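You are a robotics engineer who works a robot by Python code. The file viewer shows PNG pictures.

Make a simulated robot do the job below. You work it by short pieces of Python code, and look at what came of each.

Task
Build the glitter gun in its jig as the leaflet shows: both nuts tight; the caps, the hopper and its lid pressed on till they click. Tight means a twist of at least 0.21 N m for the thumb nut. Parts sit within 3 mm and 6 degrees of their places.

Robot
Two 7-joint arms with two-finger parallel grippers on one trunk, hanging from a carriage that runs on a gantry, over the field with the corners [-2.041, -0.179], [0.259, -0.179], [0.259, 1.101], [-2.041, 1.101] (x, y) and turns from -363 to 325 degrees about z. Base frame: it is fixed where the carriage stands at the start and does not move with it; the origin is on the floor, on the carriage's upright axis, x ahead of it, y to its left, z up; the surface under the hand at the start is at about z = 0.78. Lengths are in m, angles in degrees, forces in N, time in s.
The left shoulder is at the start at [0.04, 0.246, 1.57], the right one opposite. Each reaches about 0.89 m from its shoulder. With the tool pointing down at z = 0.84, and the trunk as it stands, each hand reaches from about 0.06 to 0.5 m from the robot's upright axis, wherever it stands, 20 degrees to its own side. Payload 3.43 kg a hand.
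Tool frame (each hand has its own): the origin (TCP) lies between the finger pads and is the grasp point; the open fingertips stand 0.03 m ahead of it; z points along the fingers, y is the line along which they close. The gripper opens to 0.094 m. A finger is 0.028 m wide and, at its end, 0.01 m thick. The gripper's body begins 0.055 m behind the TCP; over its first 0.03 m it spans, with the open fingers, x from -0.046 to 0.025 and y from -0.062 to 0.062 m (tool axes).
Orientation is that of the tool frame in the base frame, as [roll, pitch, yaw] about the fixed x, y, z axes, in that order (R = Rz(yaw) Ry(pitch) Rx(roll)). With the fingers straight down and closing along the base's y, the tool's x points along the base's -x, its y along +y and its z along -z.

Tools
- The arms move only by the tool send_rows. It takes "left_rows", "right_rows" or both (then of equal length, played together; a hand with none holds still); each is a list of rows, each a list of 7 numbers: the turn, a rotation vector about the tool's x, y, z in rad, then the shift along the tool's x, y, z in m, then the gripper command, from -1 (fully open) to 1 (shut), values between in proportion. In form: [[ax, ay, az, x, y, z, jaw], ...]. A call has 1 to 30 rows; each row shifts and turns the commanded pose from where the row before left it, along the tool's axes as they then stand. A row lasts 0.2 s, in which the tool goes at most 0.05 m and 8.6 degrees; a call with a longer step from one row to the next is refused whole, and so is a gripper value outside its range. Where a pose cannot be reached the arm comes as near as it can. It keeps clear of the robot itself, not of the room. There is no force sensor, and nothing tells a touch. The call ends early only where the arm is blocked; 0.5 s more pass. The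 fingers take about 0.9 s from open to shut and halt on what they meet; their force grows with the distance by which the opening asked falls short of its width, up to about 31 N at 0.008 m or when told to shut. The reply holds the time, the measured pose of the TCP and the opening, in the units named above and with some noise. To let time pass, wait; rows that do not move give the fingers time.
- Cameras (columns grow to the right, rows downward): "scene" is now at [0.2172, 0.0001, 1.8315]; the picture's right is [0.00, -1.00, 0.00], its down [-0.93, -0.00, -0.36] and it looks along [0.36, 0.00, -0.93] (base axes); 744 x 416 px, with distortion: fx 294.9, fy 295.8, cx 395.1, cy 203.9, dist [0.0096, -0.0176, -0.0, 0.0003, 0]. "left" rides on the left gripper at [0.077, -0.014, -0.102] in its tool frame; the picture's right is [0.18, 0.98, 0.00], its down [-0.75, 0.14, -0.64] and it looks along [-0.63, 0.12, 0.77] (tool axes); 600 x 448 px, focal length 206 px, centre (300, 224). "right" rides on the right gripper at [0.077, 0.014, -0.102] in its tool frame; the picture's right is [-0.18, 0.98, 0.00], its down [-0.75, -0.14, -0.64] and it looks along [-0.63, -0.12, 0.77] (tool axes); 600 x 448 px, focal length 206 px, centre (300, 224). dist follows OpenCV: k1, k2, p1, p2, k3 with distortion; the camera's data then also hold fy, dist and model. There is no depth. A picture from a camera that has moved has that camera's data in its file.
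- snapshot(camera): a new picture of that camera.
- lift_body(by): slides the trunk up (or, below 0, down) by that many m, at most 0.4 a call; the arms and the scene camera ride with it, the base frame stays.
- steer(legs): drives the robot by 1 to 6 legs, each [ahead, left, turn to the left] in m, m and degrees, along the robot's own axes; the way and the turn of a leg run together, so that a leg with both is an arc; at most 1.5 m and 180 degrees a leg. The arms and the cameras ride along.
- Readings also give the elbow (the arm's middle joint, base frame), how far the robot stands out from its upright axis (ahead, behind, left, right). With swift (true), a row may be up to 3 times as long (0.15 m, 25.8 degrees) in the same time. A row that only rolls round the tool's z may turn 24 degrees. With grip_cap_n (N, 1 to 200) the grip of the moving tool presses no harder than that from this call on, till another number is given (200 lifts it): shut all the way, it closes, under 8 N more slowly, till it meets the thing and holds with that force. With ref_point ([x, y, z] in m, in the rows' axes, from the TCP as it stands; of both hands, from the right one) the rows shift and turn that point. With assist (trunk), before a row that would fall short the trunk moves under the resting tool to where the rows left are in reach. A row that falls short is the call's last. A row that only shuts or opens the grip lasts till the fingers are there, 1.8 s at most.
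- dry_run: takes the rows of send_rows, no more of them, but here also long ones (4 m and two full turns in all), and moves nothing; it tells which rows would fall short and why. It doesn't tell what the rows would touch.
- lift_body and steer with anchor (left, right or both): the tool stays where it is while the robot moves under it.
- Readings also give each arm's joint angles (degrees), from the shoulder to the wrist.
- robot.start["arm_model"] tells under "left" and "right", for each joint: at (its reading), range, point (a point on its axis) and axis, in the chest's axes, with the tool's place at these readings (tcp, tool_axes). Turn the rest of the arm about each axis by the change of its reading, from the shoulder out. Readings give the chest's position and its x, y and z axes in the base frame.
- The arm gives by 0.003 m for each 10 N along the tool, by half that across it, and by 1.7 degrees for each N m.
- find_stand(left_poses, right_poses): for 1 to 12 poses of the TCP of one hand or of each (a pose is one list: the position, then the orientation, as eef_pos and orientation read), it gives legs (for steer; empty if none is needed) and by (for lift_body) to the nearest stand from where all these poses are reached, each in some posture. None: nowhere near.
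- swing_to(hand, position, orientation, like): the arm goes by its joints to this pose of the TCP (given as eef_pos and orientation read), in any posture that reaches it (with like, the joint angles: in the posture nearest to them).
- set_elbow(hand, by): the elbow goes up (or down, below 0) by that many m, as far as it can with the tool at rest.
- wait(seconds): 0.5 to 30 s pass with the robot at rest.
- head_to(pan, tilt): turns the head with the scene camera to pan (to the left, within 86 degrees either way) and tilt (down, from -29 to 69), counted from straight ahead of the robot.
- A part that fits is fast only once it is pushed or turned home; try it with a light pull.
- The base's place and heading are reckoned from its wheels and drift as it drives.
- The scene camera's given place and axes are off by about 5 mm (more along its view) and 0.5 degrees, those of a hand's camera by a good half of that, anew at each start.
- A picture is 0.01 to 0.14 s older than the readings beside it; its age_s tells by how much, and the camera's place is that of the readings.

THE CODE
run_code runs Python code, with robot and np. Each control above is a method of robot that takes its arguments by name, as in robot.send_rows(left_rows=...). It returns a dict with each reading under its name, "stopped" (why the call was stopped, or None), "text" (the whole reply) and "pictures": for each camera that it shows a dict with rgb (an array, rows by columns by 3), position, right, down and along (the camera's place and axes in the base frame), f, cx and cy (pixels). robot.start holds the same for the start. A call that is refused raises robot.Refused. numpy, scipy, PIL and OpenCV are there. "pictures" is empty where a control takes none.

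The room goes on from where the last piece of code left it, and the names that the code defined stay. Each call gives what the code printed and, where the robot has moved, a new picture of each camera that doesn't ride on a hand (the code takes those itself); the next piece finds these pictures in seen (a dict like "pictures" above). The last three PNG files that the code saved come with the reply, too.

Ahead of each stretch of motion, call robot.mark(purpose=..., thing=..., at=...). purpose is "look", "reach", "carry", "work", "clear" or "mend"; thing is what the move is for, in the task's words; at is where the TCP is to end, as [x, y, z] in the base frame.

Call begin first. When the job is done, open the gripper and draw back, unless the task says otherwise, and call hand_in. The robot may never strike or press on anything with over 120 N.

Request:
begin()

```text
The code runs in /workdir/runs/start0.
t: 0.0
left_eef_pos: [0.4456, 0.129, 1.1075]
left_orientation: [179.9, 0.0, -180.0]
left_gripper_width: 0.0941
left_joint angles: [5.5, -1.4, -16.4, 99.2, 0.9, -104.8, 15.6]
left_elbow: [0.101, 0.2288, 1.2363]
right_eef_pos: [0.5142, -0.29, 1.086]
right_orientation: [180.0, -0.1, -180.0]
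right_gripper_width: 0.0941
right_joint angles: [14.5, 1.2, 5.7, 84.6, -1.7, -99.2, -4.2]
right_elbow: [0.1561, -0.256, 1.251]
trunk travel left (down, up): [-0.723, 0.058]
robot x, y, heading: [-0.0003, -0.0047, 0.1]
stands out: [0.561, 0.094, 0.305, 0.353]
chest position: [-0.0006, 0.0005, 1.5687]
chest axes: [[1.0, 0.0, 0.0], [0.0, 1.0, 0.0], [0.0, 0.0, 1.0]]
head pan, tilt: [0.1, 68.8]
at 0 s; pictures: scene
```

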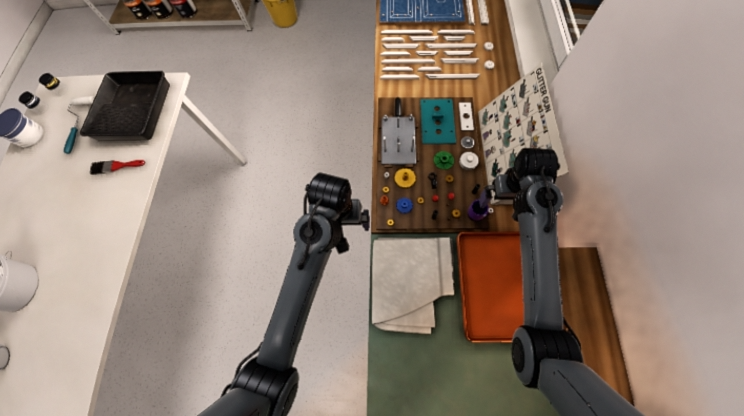

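```python
import numpy as np, cv2
from PIL import Image
print(robot.start.keys())
print(robot.start['arm_model'])
def save(p,name,scale=1,crop=None):
    im=p['rgb'] if isinstance(p,dict) else p
    if crop: im=im[crop[1]:crop[3],crop[0]:crop[2]]
    if scale!=1: im=cv2.resize(im,None,fx=scale,fy=scale,interpolation=cv2.INTER_CUBIC)
    Image.fromarray(im).save(name)
def snap(c):
    return robot.snapshot(camera=c)['pictures'][c]
s=snap('scene'); l=snap('left'); r=snap('right')
print({k:v for k,v in s.items() if k!='rgb'})
print({k:v for k,v in r.items() if k!='rgb'})
save(s,'s.png',5,(360,40,590,250)); save(l,'l.png',2); save(r,'r.png',2)
```

```text
dict_keys(['stopped', 'text', 't', 'left_eef_pos', 'left_orientation', 'left_gripper_width', 'left_joint angles', 'left_elbow', 'right_eef_pos', 'right_orientation', 'right_gripper_width', 'right_joint angles', 'right_elbow', 'trunk travel left (down, up)', 'robot x, y, heading', 'stands out', 'chest position', 'chest axes', 'head pan, tilt', 'pictures', 'arm_model'])
{'left': {'at': [5.51, -1.38, -16.44, 99.15, 0.93, -104.83, 15.6], 'range': [[-66.0, 170.0], [-23.0, 147.0], [-147.0, 147.0], [2.0, 144.0], [-84.0, 84.0], [-115.0, 115.0], [-172.0, 172.0]], 'point': [[0.04, 0.1732, 0.0], [0.04, 0.2462, 0.0], [0.0498, 0.2437, -0.1011], [0.1023, 0.2292, -0.334], [0.3723, 0.149, -0.2918], [0.4451, 0.1287, -0.2718], [0.4451, 0.1287, -0.3268]], 'axis': [[0.0, -1.0, 0.0], [0.9954, 0.0, 0.096], [-0.096, 0.0241, 0.9951], [-0.284, -0.9588, -0.0041], [-0.2465, 0.0688, 0.9667], [-0.2689, -0.9632, 0.0], [0.0, 0.0, 1.0]], 'slides': [False, False, False, False, False, False, False], 'tcp': [0.4451, 0.1287, -0.4618], 'tool_axes': [[-1.0, 0.0, 0.0], [0.0, 1.0, 0.0], [0.0, 0.0, -1.0]]}, 'right': {'at': [14.54, 1.21, 5.71, 84.58, -1.69, -99.17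, -4.17], 'range': [[-66.0, 170.0], [-23.0, 147.0], [-147.0, 147.0], [2.0, 144.0], [-84.0, 84.0], [-115.0, 115.0], [-172.0, 172.0]], 'point': [[0.04, -0.1732, 0.0], [0.04, -0.2462, 0.0], [0.0655, -0.2483, -0.0983], [0.1551, -0.2564, -0.32], [0.438, -0.2854, -0.3058], [0.515, -0.291, -0.2934], [0.515, -0.291, -0.3484]], 'axis': [[0.0, -1.0, 0.0], [-0.968, 0.0, -0.251], [0.2509, -0.0211, -0.9678], [-0.1016, -0.9948, -0.0047], [0.1588, -0.0116, -0.9872], [-0.0726, -0.9974, 0.0], [0.0, 0.0, -1.0]], 'slides': [False, False, False, False, False, False, False], 'tcp': [0.515, -0.291, -0.4834], 'tool_axes': [[-1.0, -0.0001, 0.0], [-0.0001, 1.0, 0.0], [0.0, 0.0, -1.0]]}}
{'position': array([2.1720e-01, 1.0000e-04, 1.8315e+00]), 'right': array([ 0.0025, -1.    ,  0.    ]), 'down': array([-0.932 , -0.0023, -0.3624]), 'along': array([ 3.624e-01,  9.000e-04, -9.320e-01]), 'f': 294.9, 'cx': 395.1, 'cy': 203.9, 'fy': 295.8, 'dist': array([ 0.0096, -0.0176, -0.    ,  0.0003,  0.    ]), 'model': 'radial', 'age_s': 0.094}
{'position': array([ 0.4389, -0.2779,  1.1875]), 'right': array([ 0.1853,  0.9827, -0.0011]), 'down': array([ 0.7542, -0.1414,  0.6412]), 'along': array([ 0.6299, -0.1196, -0.7674]), 'f': 205.5, 'cx': 300.0, 'cy': 224.0, 'age_s': 0.082}
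at 0 s; pictures: s.png, l.png, r.png
```

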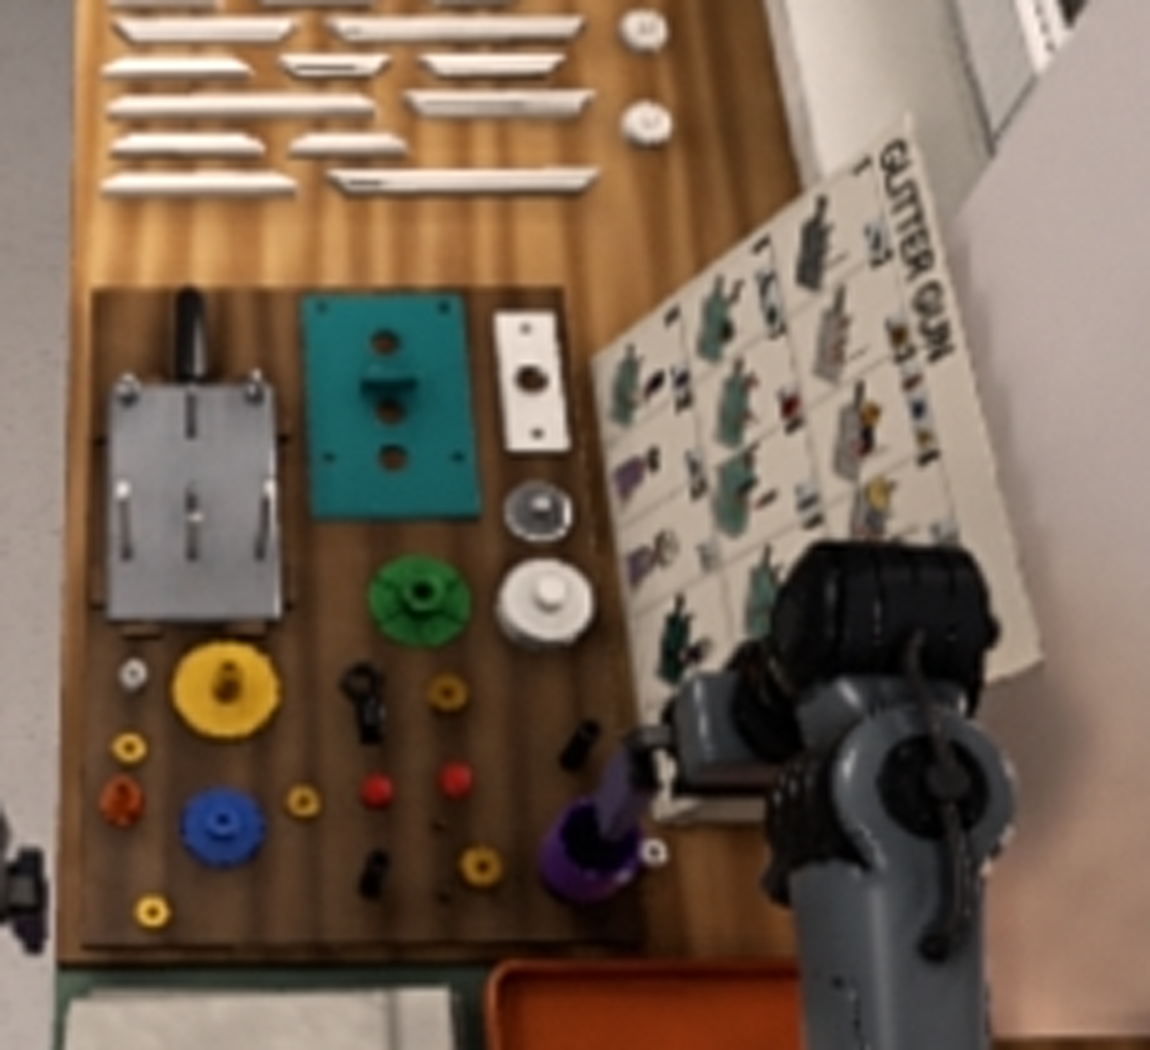

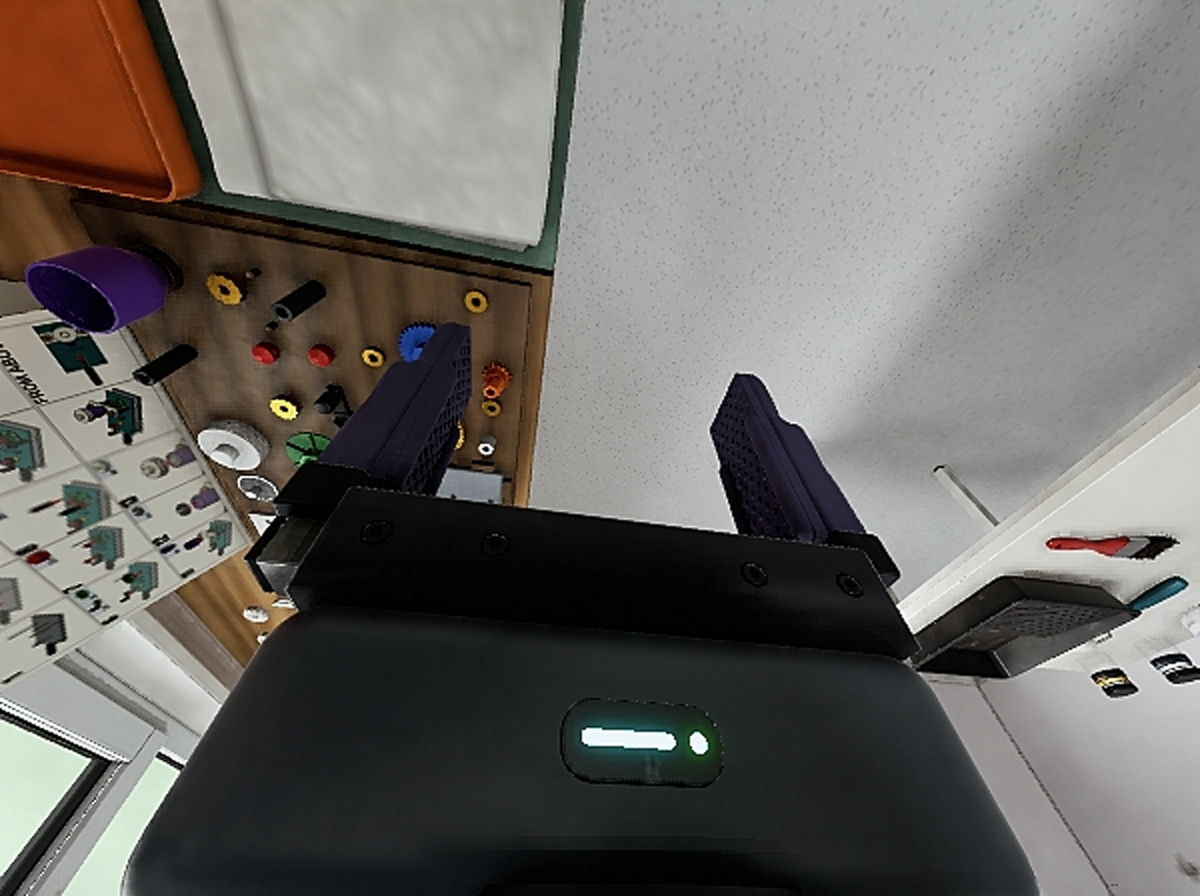

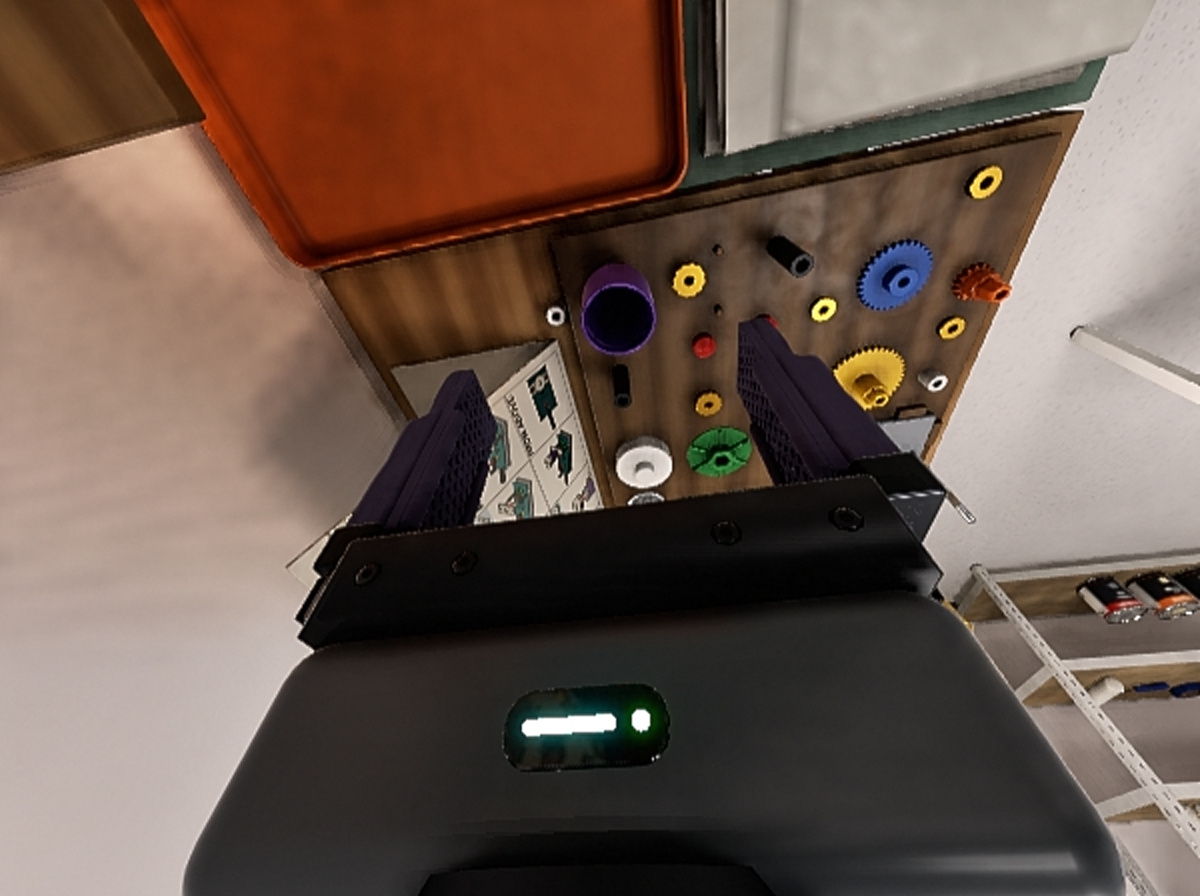

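```python
from scipy.spatial.transform import Rotation as Rot
def ray(p,u,v):
    fy=p.get('fy',p['f'])
    if 'dist' in p and p['dist'] is not None:
        K=np.array([[p['f'],0,p['cx']],[0,fy,p['cy']],[0,0,1.]])
        x,y=cv2.undistortPoints(np.array([[[u,v]]],float),K,np.array(p['dist'],float))[0,0]
    else:
        x,y=(u-p['cx'])/p['f'],(v-p['cy'])/fy
    d=x*np.array(p['right'])+y*np.array(p['down'])+np.array(p['along'])
    return d/np.linalg.norm(d)
def onz(p,u,v,z):
    d=ray(p,u,v); o=np.array(p['position']); return o+d*(z-o[2])/d[2]
def proj(p,X):
    X=np.atleast_2d(X)-np.array(p['position'])
    c=np.stack([X@p['right'],X@p['down'],X@p['along']],1)
    x=c[:,0]/c[:,2]; y=c[:,1]/c[:,2]
    if 'dist' in p and p['dist'] is not None:
        k1,k2,p1,p2,k3=p['dist']; r2=x*x+y*y; f=1+k1*r2+k2*r2*r2+k3*r2**3
        x,y=x*f+2*p1*x*y+p2*(r2+2*x*x), y*f+p1*(r2+2*y*y)+2*p2*x*y
    return np.stack([p['cx']+p['f']*x,p['cy']+p.get('fy',p['f'])*y],1)
def tri(obs):
    A=np.zeros((3,3));b=np.zeros(3)
    for p,u,v in obs:
        d=ray(p,u,v);M=np.eye(3)-np.outer(d,d);A+=M;b+=M@np.array(p['position'])
    X=np.linalg.solve(A,b)
    return X,[np.round(proj(p,X)[0]-[u,v],1) for p,u,v in obs]
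S=lambda u,v:(s,360+u/5,40+v/5)
L=lambda u,v:(l,u/2,v/2)
Rr=lambda u,v:(r,u/2,v/2)
print('washer',tri([S(152,912),L(476,301),Rr(986,182)]))
print('washer2',tri([S(303,801),L(372,356),Rr(823,309)]))
print('nut',tri([S(481,866),L(224,289),Rr(689,280)]))
print('red',tri([S(456,779),L(264,352),Rr(704,345)]))
for n,uv in dict(b1=(92,288),b2=(563,288),b3=(648,945),b4=(80,945),jig=(193,500),l1=(592,357),l2=(668,818)).items(): print(n,onz(*S(*uv),0.79))
print(tri([S(668,818),Rr(556,340)]))
print(robot.start['text'])
```

```text
washer (array([0.54392728, 0.0193246 , 0.79305096]), [array([-0.3,  1. ]), array([-0.4,  2.1]), array([-0.7, -0. ])])
washer2 (array([ 0.62994532, -0.09458847,  0.79260104]), [array([-0.2,  1.6]), array([0.1, 2.6]), array([-0.9,  0.4])])
nut (array([ 0.57594241, -0.22296169,  0.79952203]), [array([-0.6,  1.6]), array([0. , 2.7]), array([-1.1,  0.6])])
red (array([ 0.64665656, -0.21055002,  0.79384544]), [array([-0.5,  1.8]), array([0.3, 2.9]), array([-1.2,  0.6])])
b1 [1.12231041 0.07587563 0.79      ]
b2 [ 1.12309056 -0.33842081  0.79      ]
b3 [ 0.52465349 -0.34541417  0.79      ]
b4 [0.52352075 0.07092699 0.79      ]
jig [ 0.90484407 -0.01265157  0.79      ]
l1 [ 1.04926873 -0.356587    0.79      ]
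l2 [ 0.62432574 -0.37186345  0.79      ]
(array([ 0.59468195, -0.34809234,  0.84891055]), [array([-0.5,  1.7]), array([-0.3,  3.7])])
t: 0.0
left_eef_pos: [0.4456, 0.129, 1.1075]
left_orientation: [179.9, 0.0, -180.0]
left_gripper_width: 0.0941
left_joint angles: [5.5, -1.4, -16.4, 99.2, 0.9, -104.8, 15.6]
left_elbow: [0.101, 0.2288, 1.2363]
right_eef_pos: [0.5142, -0.29, 1.086]
right_orientation: [180.0, -0.1, -180.0]
right_gripper_width: 0.0941
right_joint angles: [14.5, 1.2, 5.7, 84.6, -1.7, -99.2, -4.2]
right_elbow: [0.1561, -0.256, 1.251]
trunk travel left (down, up): [-0.723, 0.058]
robot x, y, heading: [-0.0003, -0.0047, 0.1]
stands out: [0.561, 0.094, 0.305, 0.353]
chest position: [-0.0006, 0.0005, 1.5687]
chest axes: [[1.0, 0.0, 0.0], [0.0, 1.0, 0.0], [0.0, 0.0, 1.0]]
head pan, tilt: [0.1, 68.8]
at 0 s; pictures: none, as the robot has not moved
```

```python
def snapavg(c,n=8):
    ps=[snap(c) for _ in range(n)]
    p=dict(ps[-1]); p['rgbf']=np.mean([q['rgb'].astype(np.float32) for q in ps],0); p['rgb']=np.clip(p['rgbf']+.5,0,255).astype(np.uint8)
    for k in ['position','right','down','along']: p[k]=np.mean([q[k] for q in ps],0)
    p['sd']=np.std([q['position'] for q in ps],0)
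    return p
s0=snapavg('scene'); l0=snapavg('left'); r0=snapavg('right')
print(l0['sd'],r0['sd'],s0['sd'])
src=np.float32([[908,115],[1042,658],[668,818],[592,357]])/5+np.float32([360,40])-0.5
H=cv2.getPerspectiveTransform(src,np.float32([[0,0],[1100,0],[1100,900],[0,900]]))
Image.fromarray(cv2.warpPerspective(s0['rgb'],H,(1100,900),flags=cv2.INTER_CUBIC)).save('a.png')
save(np.rot90(l0['rgb'][130:360,0:140],1).copy(),'b.png',5)
save(s0,'c.png',8,(368,90,500,235))
```

```text
[5.55111512e-17 1.38777878e-17 0.00000000e+00] [5.55111512e-17 0.00000000e+00 0.00000000e+00] [2.77555756e-17 1.35525272e-20 0.00000000e+00]
at 0 s; pictures: a.png, b.png, c.png
```

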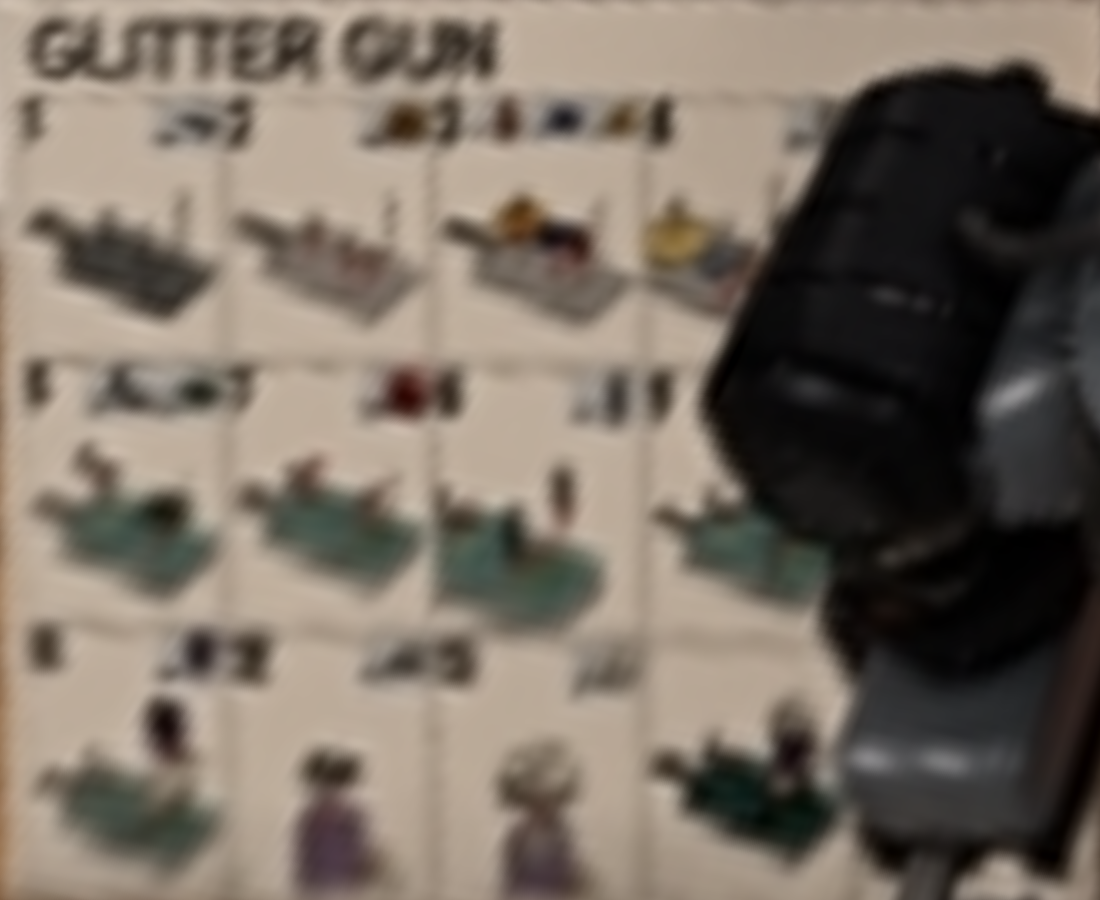

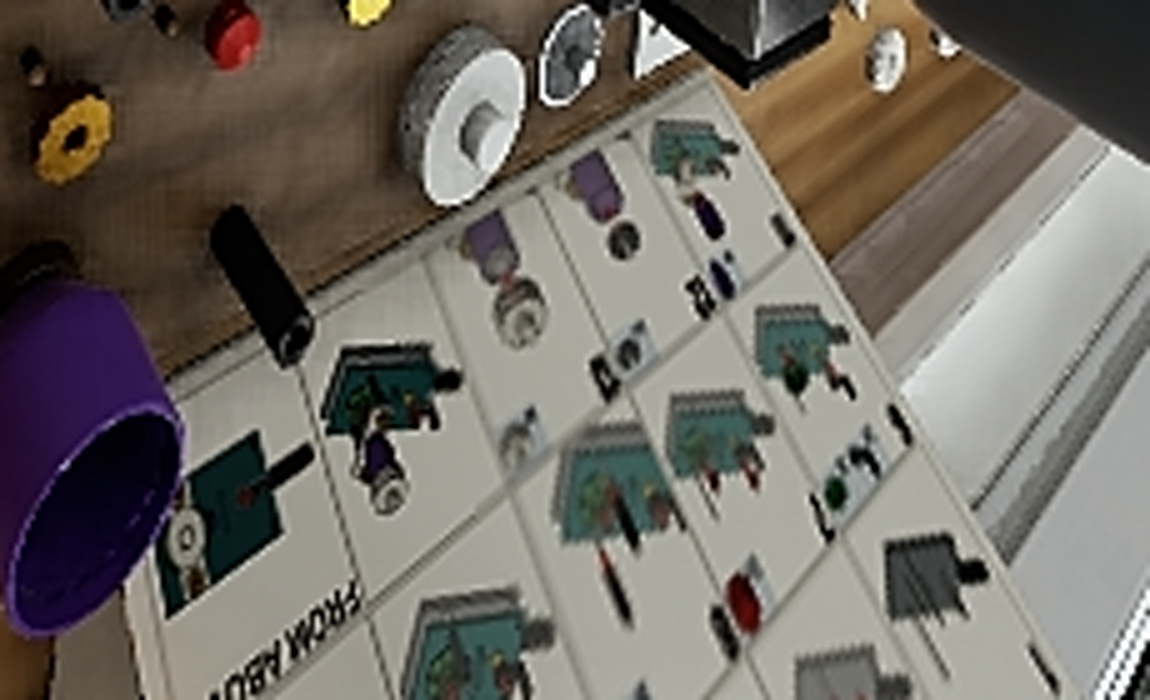

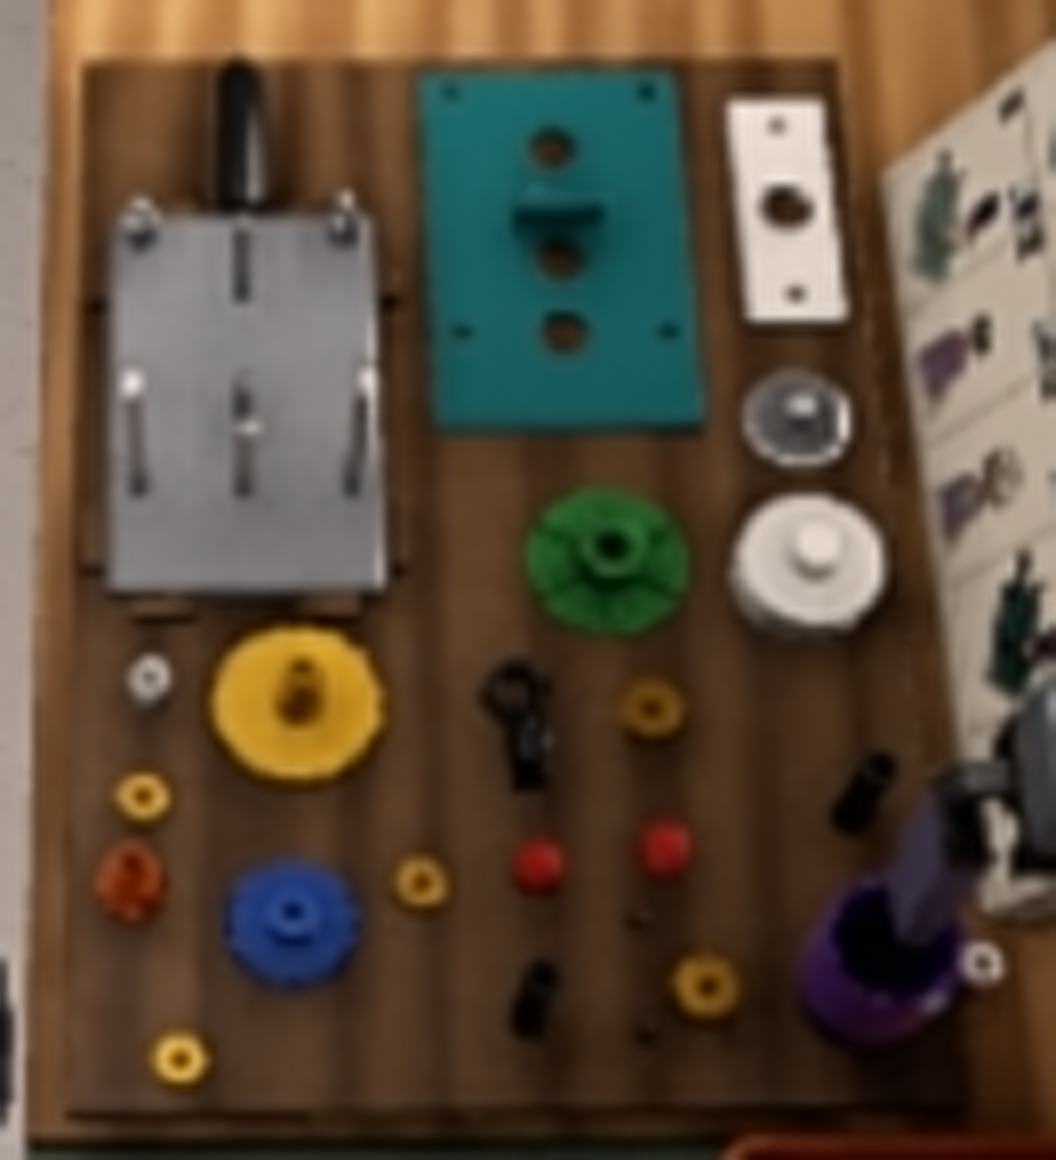

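```python
for i in range(4):
    q=robot.snapshot(camera='right'); print({k:v for k,v in q.items() if k not in('pictures',)})
AM=robot.start['arm_model']
def fk(side,qd):
    m=AM[side]; R=np.eye(3); t=np.zeros(3); pts=[]
    for i in range(7):
        a=np.array(m['axis'][i]); a=a/np.linalg.norm(a); p=np.array(m['point'][i])
        pts.append(R@p+t)
        Ri=Rot.from_rotvec(a*np.radians(qd[i]-m['at'][i])).as_matrix()
        t=R@(p-Ri@p)+t; R=R@Ri
    return R@np.array(m['tcp'])+t, R@np.array(m['tool_axes']).T, pts
print(fk('right',robot.start['right_joint angles'])[:2])
print([x for x in dir(robot) if not x.startswith('_')])
```

```text
{'stopped': None, 'text': 'taken', 'taken': ''}
{'stopped': None, 'text': 'taken', 'taken': ''}
{'stopped': None, 'text': 'taken', 'taken': ''}
{'stopped': None, 'text': 'taken', 'taken': ''}
(array([ 0.51462828, -0.29082932, -0.4836126 ]), array([[-9.99999112e-01, -1.00689905e-03, -8.78797263e-04],
       [-1.00698719e-03,  9.99999493e-01,  9.98576798e-05],
       [ 8.78696271e-04,  1.00742529e-04, -9.99999609e-01]]))
['Refused', 'start']
at 0 s; pictures: none, as the robot has not moved
```

```python
from scipy.optimize import least_squares
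def Rz(d): return Rot.from_euler('z',d,degrees=True).as_matrix()
def Rx(d): return Rot.from_euler('x',d,degrees=True).as_matrix()
def Ry(d): return Rot.from_euler('y',d,degrees=True).as_matrix()
R0=np.diag([-1.,1,-1])
def Rdown(yaw): return Rz(yaw)@R0   # yaw = direction in which the hand camera looks
def rpy(R): return Rot.from_matrix(R).as_euler('xyz',degrees=True)
def ik(side,chest,head,P,R,q0,w=1e-4):
    Rc=Rz(head); Pl=Rc.T@(np.array(P)-chest); Rl=Rc.T@R
    rg=np.array(AM[side]['range'],float); lo=rg[:,0]+3; hi=rg[:,1]-3
    q0=np.clip(q0,lo+.1,hi-.1)
    def f(q):
        p,Rr,_=fk(side,q); return np.r_[(p-Pl)*10,Rot.from_matrix(Rl.T@Rr).as_rotvec(),w*(q-q0)]
    o=least_squares(f,q0,bounds=(lo,hi))
    return o.x,np.linalg.norm(o.fun[:6])
pts=dict(w1=(0.544,0.02,0.82),w2=(0.63,-0.095,.82),pin1=(0.84,-0.01,0.84),pin3=(1.01,-0.01,0.84),pin3h=(1.01,-0.01,0.98),teal=(1.01,-0.18,0.83),bridge=(1.03,-0.30,0.82),bridgeh=(1.03,-0.3,0.95),hop=(0.57,-0.3,0.85),sp=(0.58,-0.36,0.81),top=(0.84,-0.01,1.08))
for (y0,h,cz) in [(0.0,50,1.3),(0.05,45,1.3),(0.1,40,1.25),(0.0,60,1.35),(0.0,70,1.4)]:
    print('stand',y0,h,cz)
    ch=np.array([0.255,y0,cz])
    for n,P in pts.items():
        q,e=ik('right',ch,h,P,Rdown(0),np.array([10,30,0,90,0,-90,0.]))
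        el=Rz(h)@fk('right',q)[2][3]+ch
        print('  ',n,np.round(q),round(e,3),np.round(el,2))
print(robot.dry_run(right_rows=[[0,0,0,0,0,-0.01,-1]]))
```

```text
stand 0.0 50 1.3
   w1 [-36.  19. -22. 133.  27. -94.  51.] 0.0 [ 0.44 -0.32  1.02]
   w2 [-38. -15.  20. 133.  23. -93.   1.] 0.0 [ 0.29 -0.22  1.02]
   pin1 [  -2.    5.   25.  105.   19. -106.    7.] 0.0 [ 0.51 -0.14  0.96]
   pin3 [ 24.  17.  32.  68.  10. -97.   4.] 0.0 [ 0.66 -0.09  1.02]
   pin3h [  26.   19.   33.   86.    0. -112.   12.] 0.105 [ 0.67 -0.08  1.03]
   teal [ 16.  22.  51.  69.   4. -96.  -9.] 0.0 [ 0.65 -0.14  1.01]
   bridge [ 16.  33.  63.  53.  -3. -89. -14.] 0.0 [ 0.68 -0.2   1.05]
   bridgeh [  17.   35.   60.   70.    4. -109.  -20.] 0.0 [ 0.69 -0.2   1.05]
   hop [ -38.  -20.   51.  132.   81. -109.  -82.] 0.006 [ 0.28 -0.21  1.03]
   sp [ -17.  -20.   79.  118.   68. -105.  -97.] 0.0 [ 0.34 -0.14  0.98]
   top [   3.    2.   32.  139.   -0. -112.   18.] 0.547 [ 0.52 -0.11  0.96]
stand 0.05 45 1.3
   w1 [-42.  16. -17. 135.  26. -91.  42.] 0.0 [ 0.38 -0.29  1.04]
   w2 [-35. -19.  27. 133.  21. -94.  -9.] 0.0 [ 0.27 -0.14  1.02]
   pin1 [  -1.    5.   26.  105.   17. -106.    3.] 0.0 [ 0.5  -0.11  0.96]
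   pin3 [ 25.  17.  31.  66.   8. -96.   3.] 0.0 [ 0.65 -0.06  1.02]
   pin3h [  27.   19.   32.   84.    0. -112.    9.] 0.091 [ 0.66 -0.06  1.03]
   teal [ 19.  24.  49.  65.   2. -95. -10.] 0.0 [ 0.65 -0.13  1.02]
   bridge [ 20.  38.  58.  43.  -6. -85. -14.] 0.0 [ 0.69 -0.18  1.07]
   bridgeh [  21.   38.   57.   63.    1. -106.  -21.] 0.0 [ 0.69 -0.18  1.07]
   hop [ -28.  -20.   64.  128.   65. -109.  -83.] 0.0 [ 0.29 -0.13  1.01]
   sp [   4.  -17.  107.  117.    8. -100.  -69.] 0.0 [ 0.42 -0.04  0.97]
   top [   3.    2.   32.  138.   -0. -112.   13.] 0.546 [ 0.51 -0.08  0.96]
stand 0.1 40 1.25
   w1 [ -16.   49.  -53.  141.   81. -106.   25.] 0.082 [ 0.56 -0.28  1.01]
   w2 [ -33.  -14.   30.  139.   24. -104.  -16.] 0.0 [ 0.28 -0.11  0.96]
   pin1 [   3.    2.   32.  110.    0. -112.    8.] 0.028 [ 0.49 -0.06  0.91]
   pin3 [  28.   18.   28.   70.    8. -103.   -1.] 0.0 [ 0.65 -0.04  0.98]
   pin3h [  29.   19.   30.   89.   -0. -112.    5.] 0.212 [ 0.66 -0.04  0.99]
   teal [  23.   26.   46.   66.    2. -100.  -13.] 0.0 [ 0.66 -0.11  0.99]
   bridge [ 27.  41.  52.  42.  -6. -89. -17.] 0.0 [ 0.69 -0.17  1.05]
   bridgeh [  29.   43.   51.   58.   -0. -108.  -22.] 0.0 [ 0.7  -0.17  1.06]
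   hop [   4.  -19.  102.  133.    0. -112.  -62.] 0.039 [0.4  0.01 0.92]
   sp [  -2.  -10.  100.  119.   11. -109.  -71.] 0.0 [ 0.41 -0.05  0.91]
   top [   7.    4.   32.  141.   -0. -112.    8.] 0.677 [ 0.52 -0.05  0.92]
stand 0.0 60 1.35
   w1 [-45.   3. -10. 128.  35. -81.  35.] 0.0 [ 0.39 -0.28  1.09]
   w2 [-28. -20.  29. 123.  81. -88. -56.] 0.023 [ 0.34 -0.15  1.05]
   pin1 [ -6.  -1.  41. 103.  18. -98.   1.] 0.0 [ 0.49 -0.1   1.01]
   pin3 [ 16.  18.  48.  67.   8. -91.   2.] 0.0 [ 0.65 -0.06  1.05]
   pin3h [  17.   21.   48.   85.    1. -112.    8.] 0.006 [ 0.67 -0.06  1.06]
   teal [  9.  23.  68.  65.   1. -89. -11.] 0.0 [ 0.65 -0.12  1.05]
   bridge [  5.  37.  79.  43.  -6. -81. -15.] 0.0 [ 0.7  -0.18  1.1 ]
   bridgeh [   6.   35.   79.   67.    2. -103.  -23.] 0.0 [ 0.7  -0.17  1.09]
   hop [ -34.  -20.   63.  116.   81. -112.  -87.] 0.183 [ 0.32 -0.19  1.07]
   sp [ 13. -13. 135. 110.  -8. -92. -66.] 0.0 [ 0.47 -0.02  1.02]
   top [  -3.   -3.   47.  139.    0. -112.   13.] 0.418 [ 0.5  -0.09  1.01]
stand 0.0 70 1.4
   w1 [-49. -20.  11. 121.  12. -69.  36.] 0.0 [ 0.32 -0.22  1.17]
   w2 [-24. -20.  43. 110.  81. -91. -57.] 0.198 [ 0.37 -0.12  1.09]
   pin1 [ -4.  -7.  61.  98.  13. -90.  -4.] 0.0 [ 0.48 -0.05  1.06]
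   pin3 [ 10.  20.  64.  62.   4. -84.   0.] 0.0 [ 0.65 -0.03  1.1 ]
   pin3h [   7.   21.   60.   84.   15. -107.   -6.] 0.0 [ 0.66 -0.05  1.1 ]
   teal [  2.  26.  84.  55.  -4. -81. -10.] 0.0 [ 0.67 -0.1   1.11]
   bridge [ -7.  51.  99.  11.  -0. -61. -25.] 0.012 [ 0.75 -0.17  1.21]
   bridgeh [ -4.  36.  97.  58.  -0. -94. -25.] 0.0 [ 0.7  -0.14  1.14]
   hop [ 18. -13. 144. 111.   9. -90. -81.] 0.0 [0.47 0.05 1.07]
   sp [  9.  -5. 144.  96.  14. -85. -88.] 0.001 [ 0.5  -0.01  1.06]
   top [  -3.   -7.   64.  135.    0. -112.    6.] 0.282 [ 0.49 -0.05  1.06]
{'stopped': None, 'text': 'every row is in reach', 'every row is in reach': '', 'pictures': {}}
at 0 s; pictures: scene
```

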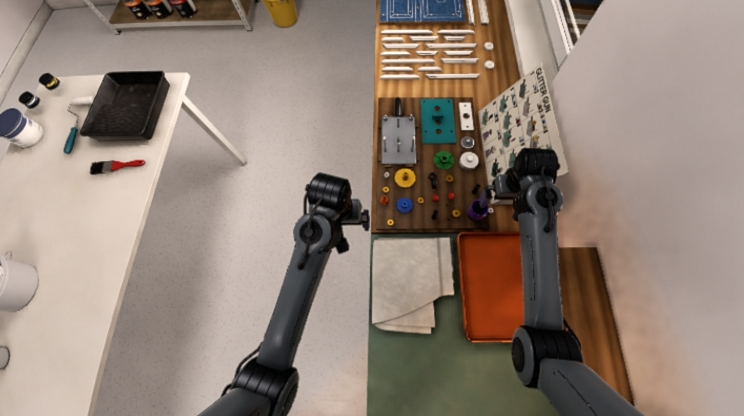

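```python
def onx(p,u,v,x):
    d=ray(p,u,v); o=np.array(p['position']); return o+d*(x-o[0])/d[0]
print(onx(*S(908,115),1.05),onx(*S(1042,658),0.625))
th=np.radians(35); V=np.array([[np.sin(th)/th,-(1-np.cos(th))/th],[(1-np.cos(th))/th,np.sin(th)/th]])
leg=np.linalg.solve(V,[0.252,0.02]); print(leg)
robot.mark(purpose='reach',thing='glitter gun parts and leaflet',at=[0.84,0.08,1.086])
st=robot.steer(legs=[[float(leg[0]),float(leg[1]),35.0]]); print(st['text'])
st=robot.head_to(pan=-50,tilt=62); print(st['text'])
```

```text
[ 1.05       -0.50977704  1.04786489] [ 0.625      -0.51284421  1.049605  ]
[ 0.2502232  -0.05759485]
t: 2.3
left_eef_pos: [0.5457, 0.3808, 1.108]
left_orientation: [-180.0, 0.0, -145.4]
left_gripper_width: 0.0941
left_joint angles: [5.5, -1.4, -16.4, 99.2, 0.9, -104.8, 15.6]
left_elbow: [0.2085, 0.2678, 1.2358]
right_eef_pos: [0.8433, 0.0748, 1.0868]
right_orientation: [-179.9, 0.0, -145.1]
right_gripper_width: 0.0941
right_joint angles: [14.5, 1.2, 5.7, 84.6, -1.7, -99.2, -4.2]
right_elbow: [0.5276, -0.1046, 1.2492]
trunk travel left (down, up): [-0.723, 0.058]
robot x, y, heading: [0.2544, 0.0223, 34.5]
stands out: [0.561, 0.094, 0.305, 0.353]
chest position: [0.2528, 0.0199, 1.5691]
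chest axes: [[0.8217, 0.5699, 0.0001], [-0.5699, 0.8217, 0.0], [-0.0001, -0.0001, 1.0]]
head pan, tilt: [0.1, 68.8]
t: 3.9
left_eef_pos: [0.5459, 0.381, 1.1079]
left_orientation: [-180.0, 0.0, -145.3]
left_gripper_width: 0.0941
left_joint angles: [5.5, -1.4, -16.4, 99.2, 0.9, -104.8, 15.6]
left_elbow: [0.2072, 0.2679, 1.2363]
right_eef_pos: [0.8437, 0.0751, 1.0868]
right_orientation: [-179.9, 0.0, -145.1]
right_gripper_width: 0.0941
right_joint angles: [14.5, 1.2, 5.7, 84.6, -1.7, -99.2, -4.2]
right_elbow: [0.5273, -0.1021, 1.2509]
trunk travel left (down, up): [-0.723, 0.058]
robot x, y, heading: [0.2549, 0.0224, 34.6]
stands out: [0.561, 0.094, 0.305, 0.353]
chest position: [0.2532, 0.0199, 1.5691]
chest axes: [[0.8215, 0.5703, 0.0], [-0.5703, 0.8215, 0.0], [0.0, 0.0, 1.0]]
head pan, tilt: [-50.1, 62.0]
at 4 s; pictures: scene
```

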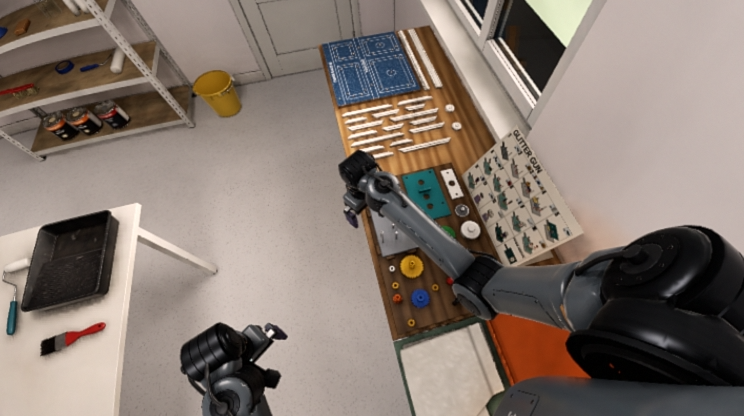

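```python
s1=snapavg('scene'); r1=snapavg('right'); l1=snapavg('left',4)
print({k:v for k,v in s1.items() if k not in('rgb','rgbf')})
print({k:v for k,v in r1.items() if k not in('rgb','rgbf')})
save(s1,'a.png',5,(360,120,600,345)); save(r1,'b.png',2)
def pose(st,side='right'):
    return np.array(st[side+'_eef_pos'],float), Rot.from_euler('xyz',st[side+'_orientation'],degrees=True).as_matrix()
P,R=pose(st)
print(R.T@(r1['position']-P), R.T@r1['right'],R.T@r1['down'],R.T@r1['along'])
P_,R_=pose(robot.start)
print(R_.T@(r0['position']-P_), R_.T@r0['right'],R_.T@r0['down'],R_.T@r0['along'])
print(st['right_eef_pos'],st['right_orientation'],st['right_joint angles'])
```

```text
{'position': array([0.4491, 0.0947, 1.8388]), 'right': array([-0.2639, -0.9645,  0.    ]), 'down': array([-0.8517,  0.233 , -0.4694]), 'along': array([ 0.4528, -0.1239, -0.883 ]), 'f': 294.9, 'cx': 395.1, 'cy': 203.9, 'fy': 295.8, 'dist': array([ 0.0096, -0.0176, -0.    ,  0.0003,  0.    ]), 'model': 'radial', 'age_s': 0.096, 'sd': array([0.0000000e+00, 0.0000000e+00, 4.4408921e-16])}
{'position': array([0.7724, 0.0442, 1.1876]), 'right': array([-4.089e-01,  9.126e-01, -6.000e-04]), 'down': array([0.6993, 0.3138, 0.6423]), 'along': array([ 0.5864,  0.2622, -0.7664]), 'f': 205.5, 'cx': 300.0, 'cy': 224.0, 'age_s': 0.085, 'sd': array([1.11022302e-16, 6.93889390e-18, 0.00000000e+00])}
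[ 0.07615614  0.01527536 -0.10082681] [-0.18678022  0.9824206  -0.00111465] [-0.75307158 -0.14385876 -0.6420499 ] [-0.63095371 -0.11912472  0.76660908]
[ 0.07547704  0.0121     -0.10136842] [-1.85301638e-01  9.82700000e-01  7.76588978e-04] [-0.75307975 -0.1414     -0.64251535] [-0.63123841 -0.1196      0.76629945]
[0.8437, 0.0751, 1.0868] [-179.9, 0.0, -145.1] [14.5, 1.2, 5.7, 84.6, -1.7, -99.2, -4.2]
at 4 s; pictures: a.png, b.png
```

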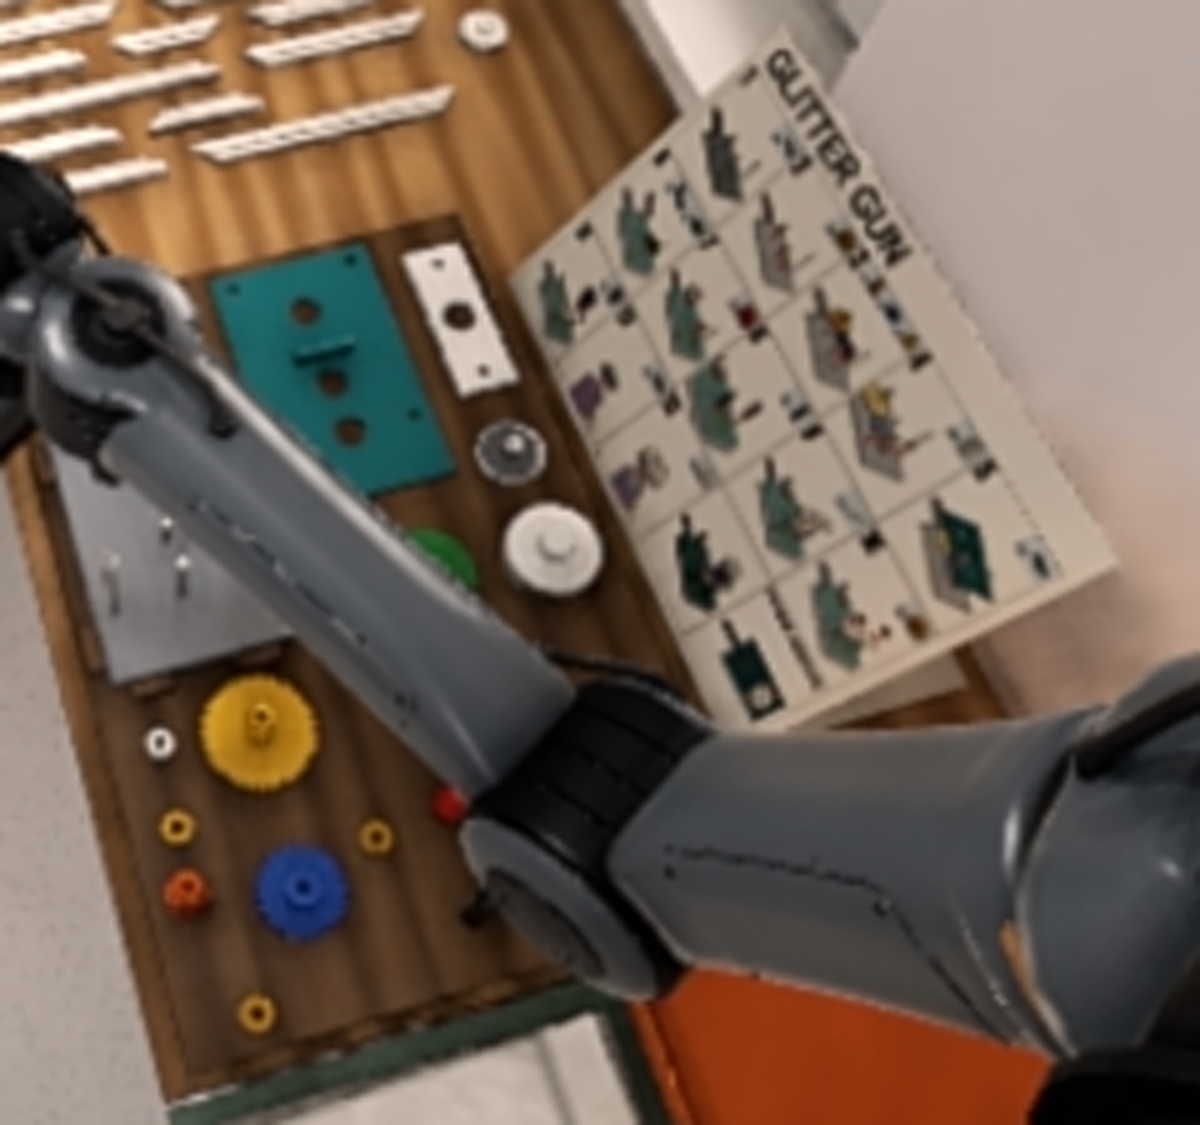

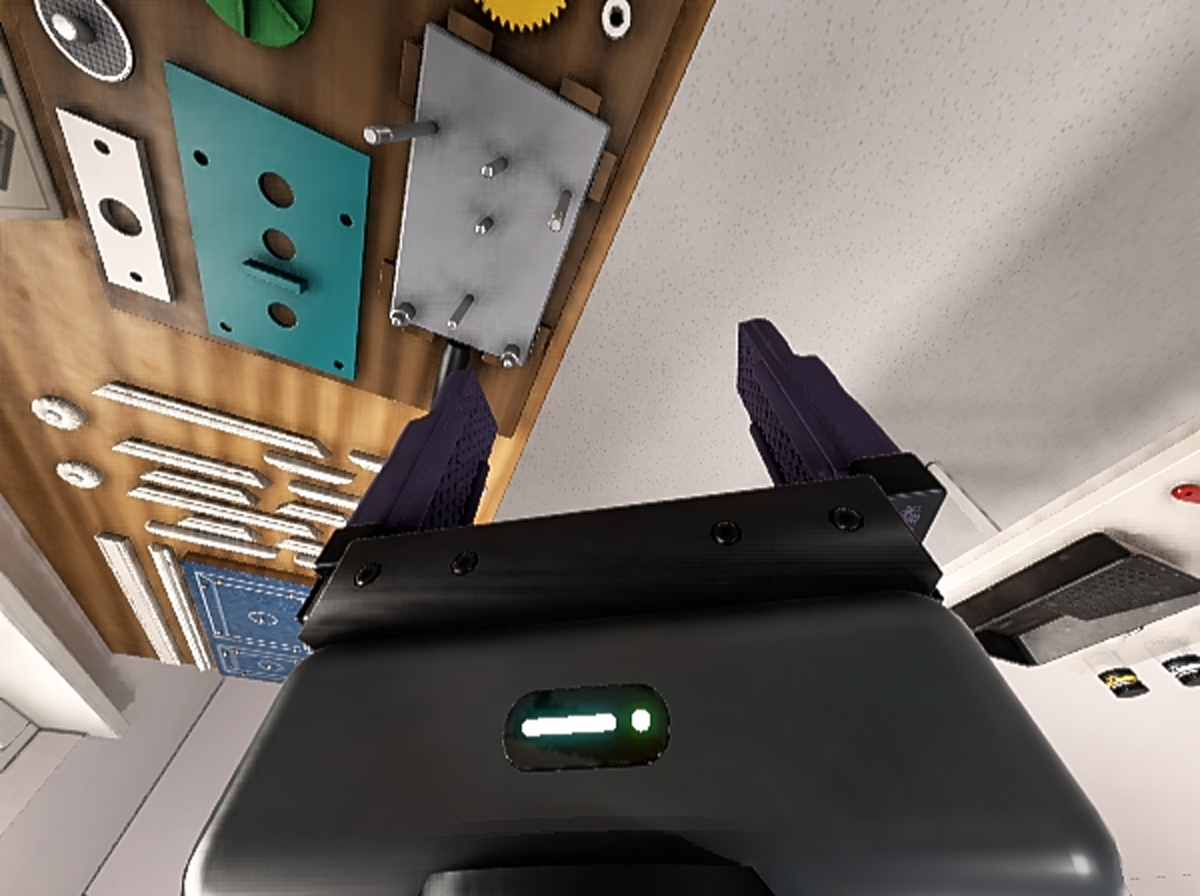

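```python
import time
CMD={'right':list(pose(st,'right')),'left':list(pose(st,'left'))}
JAW={'right':-1.0,'left':-1.0}
LOG=[]
def jw(w): return float(np.clip(1-2*w/0.094,-1,1))
def mkrows(P,R,way,jaw0):
    # way: list of (P,R,jaw,vstep,astep); straight pieces, rows in the tool's axes
    rows=[]; P=np.array(P,float)
    for w in way:
        P1,R1,j1=np.array(w[0],float),w[1],w[2]
        vs=w[3] if len(w)>3 and w[3] else 0.045; as_=w[4] if len(w)>4 else 8.0
        if R1 is None: R1=R
        if j1 is None: j1=jaw0
        rv=Rot.from_matrix(R.T@R1).as_rotvec()
        n=int(max(1,np.ceil(np.linalg.norm(P1-P)/vs-1e-6),np.ceil(np.degrees(np.linalg.norm(rv))/as_-1e-6)))
        dP=(P1-P)/n; dR=Rot.from_rotvec(rv/n).as_matrix()
        for i in range(n):
            rows.append([*map(float,rv/n),*map(float,R.T@dP),float(j1)])
            P=P+dP; R=R@dR
        jaw0=j1
    return rows,P,R,jaw0
def go(way,side='right',dry=False,quiet=False,**kw):
    global st
    rows,P,R,j=mkrows(*CMD[side],way,JAW[side])
    if dry:
        o=robot.dry_run(**{side+'_rows':rows[:30]}); print(len(rows),'rows:',o['text']); return o
    for i in range(0,len(rows),30):
        st=robot.send_rows(**{side+'_rows':rows[i:i+30]},**kw)
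        if st['stopped']: break
    JAW[side]=j
    Pm,Rm=pose(st,side)
    if st['stopped']:
        print('STOPPED',st['stopped']); CMD[side]=[Pm,Rm]
    else: CMD[side]=[P,R]
    if not quiet or st['stopped']:
        print('t',st['t'],'pos',Pm,'err mm',np.round((Pm-P)*1e3,1),'rot err',np.round(np.degrees(Rot.from_matrix(Rm@R.T).as_rotvec()),2),'w',st[side+'_gripper_width'],'q',st[side+'_joint angles'],'chest z',st['chest position'][2])
    return st
def look(name=None,side='right',n=4):
    p=snapavg(side,n); p['cmd']=[CMD[side][0].copy(),CMD[side][1].copy()]; p['meas']=pose(st,side); p['q']=st[side+'_joint angles']; p['w']=st[side+'_gripper_width']; p['name']=name
    p['chest']=np.array(st['chest position']); LOG.append(p)
    Pc,Rc=p['cmd']; Pm,Rm=p['meas']
    print(name,'cam in cmd',np.round(Rc.T@(p['position']-Pc)*1e3,1),'in meas',np.round(Rm.T@(p['position']-Pm)*1e3,1))
    return p
nL=np.array([0,0.864,0.504]); uL=np.array([0,-0.504,0.864])
Rl=Rx(-50)@Rdown(-90); print(Rl)
def leafpose(u,d,x=0.84):
    C=np.array([x,-0.36,0.79])+u*uL+d*nL
    return C-Rl@np.array([0.077,0.014,-0.102])
for u in (0.22,0.135,0.05): print(leafpose(u,0.185))
way=[((0.84,-0.2,1.10),Rx(-25)@Rdown(-45),-1),(leafpose(0.22,0.185),Rl,-1)]
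go(way,dry=True)
go(way+[(leafpose(0.05,0.185),Rl,-1)],dry=True)
print(ik('right',np.array(st['chest position']),34.6,leafpose(0.22,0.185),Rl,np.array(st['right_joint angles'])))
print(ik('right',np.array(st['chest position']),34.6,leafpose(0.05,0.185),Rl,np.array(st['right_joint angles'])))
```

```text
[[-2.22044605e-16  1.00000000e+00  0.00000000e+00]
 [ 6.42787610e-01  1.42727521e-16 -7.66044443e-01]
 [-7.66044443e-01 -1.70096036e-16 -6.42787610e-01]]
[ 0.826      -0.43867118  1.06674109]
[ 0.826      -0.39583118  0.99330109]
[ 0.826      -0.35299118  0.91986109]
18 rows: every row is in reach
22 rows: every row is in reach
(array([ -6.24727509,  35.46928814,  -1.2235069 ,  67.49969017,
        81.        , -83.75824552,  41.38825519]), np.float64(0.00010632589068162487))
(array([ 11.90538376,  20.10140306,  -3.13832124,  32.74107629,
        51.86861606, -61.48302827,  75.77819422]), np.float64(0.00013203066894076253))
at 4 s; pictures: scene
```

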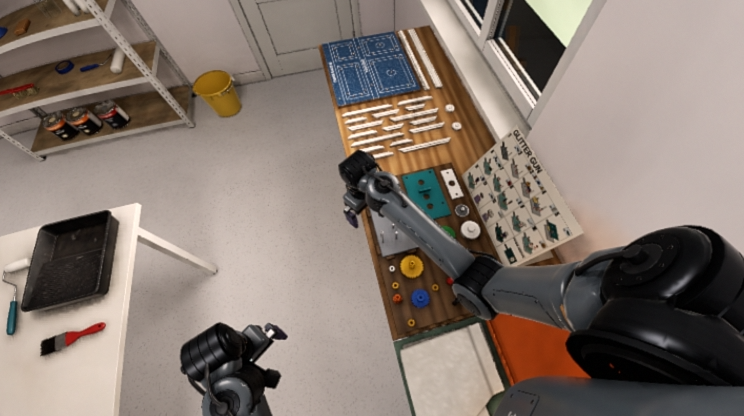

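```python
S1=lambda u,v:(s1,360+u/5,120+v/5)
cs=[tri([S(908,115),S1(785,28)]),tri([S(1042,658),S1(1115,565)]),tri([S(592,357),S1(513,272),(l0,(140-72/5*0)*0+ (140-72/5),130+705/5)])]
for c in cs: print(c, (c[0]-[0,-0.36,0.79])@nL)
if max((c[0]-[0,-0.36,0.79])@nL for c in cs)<0.02:
    robot.mark(purpose='look',thing='leaflet',at=list(map(float,leafpose(0.22,0.19))))
    go([((0.84,-0.2,1.10),Rx(-25)@Rdown(-45),-1),(leafpose(0.22,0.19),Rl,-1)])
    a1=look('leaf1',n=8); save(a1['rgb'][::-1,::-1].copy(),'a.png',2)
```

```text
(array([ 1.02210921, -0.49280786,  1.07430456]), [array([ 0.1, -0.1]), array([-0.1,  0. ])]) 0.028543507971880194
(array([ 0.6174802 , -0.50304229,  1.06301895]), [array([-0.3,  0.2]), array([ 0.2, -0.2])]) 0.014013014621315238
(array([ 1.06375165, -0.37374568,  0.76241759]), [array([1.9, 1.4]), array([-1.1,  0.2]), array([1.1, 1.8])]) -0.025777804696100887
at 4 s; pictures: none, as the robot has not moved
```

```python
obsL={'TL':[S(908,115),S1(785,28)],'TR':[S(1042,658),S1(1115,565),Rr(287,567)],'BL':[S(592,357),S1(513,272),(l0,140-72/5,130+705/5),(r1,31,109)],'BR':[S(668,818),Rr(556,340)]}
def corners(x):
    R=Rot.from_rotvec(x[3:6]).as_matrix(); o=x[:3]
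    return {'BR':o,'BL':o+R[:,0]*x[6],'TL':o+R[:,0]*x[6]+R[:,2]*x[7],'TR':o+R[:,2]*x[7]}
def f(x):
    c=corners(x); return np.concatenate([proj(p,c[k])[0]-[u,v] for k in obsL for p,u,v in obsL[k]])
o=least_squares(f,[0.625,-0.36,0.79,0.5,0,0,0.42,0.3]); print(np.round(o.fun,1),o.x)
for k,c in corners(o.x).items(): print(k,c,(c-[0,-0.36,0.79])@nL)
```

```text
[ 1.2  2.  -0.2  0.2 -1.2  2.2 -2.1  0.1 -0.9  1.3  1.4  3.1 -0.7  2.4
 -0.1  1.2 -0.1  2.4 -2.9  1.5 -2.6  1.7] [ 0.62905348 -0.36984734  0.76207594  0.48719499 -0.01984499  0.01101206
  0.4186716   0.31163381]
BR [ 0.62905348 -0.36984734  0.76207594] -0.02258182811632043
BL [ 1.04761937 -0.36740166  0.77115997] -0.015890408830743545
TL [ 1.04249681 -0.5133134   1.04647643] -0.003198654322060702
TR [ 0.62393092 -0.51575908  1.0373924 ] -0.009890073607637632
at 4 s; pictures: none, as the robot has not moved
```

```python
robot.mark(purpose='look',thing='leaflet',at=list(map(float,leafpose(0.21,0.18))))
go([((0.84,-0.2,1.10),Rx(-25)@Rdown(-45),-1),(leafpose(0.21,0.18),Rl,-1)])
a1=look('leaf1',n=8); save(a1['rgb'][::-1,::-1].copy(),'a.png',2)
```

```text
t 7.9 pos [ 0.8239 -0.4384  1.0547] err mm [-2.1 -0.4 -0.9] rot err [ 0.3 -0.  -0.3] w 0.0941 q [-16.4, 40.0, 0.9, 75.9, 46.2, -89.6, 79.0] chest z 1.5691
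leaf1 cam in cmd [  76.7   13.8 -100.8] in meas [  76.9   15.2 -101.4]
at 8 s; pictures: scene, a.png
```

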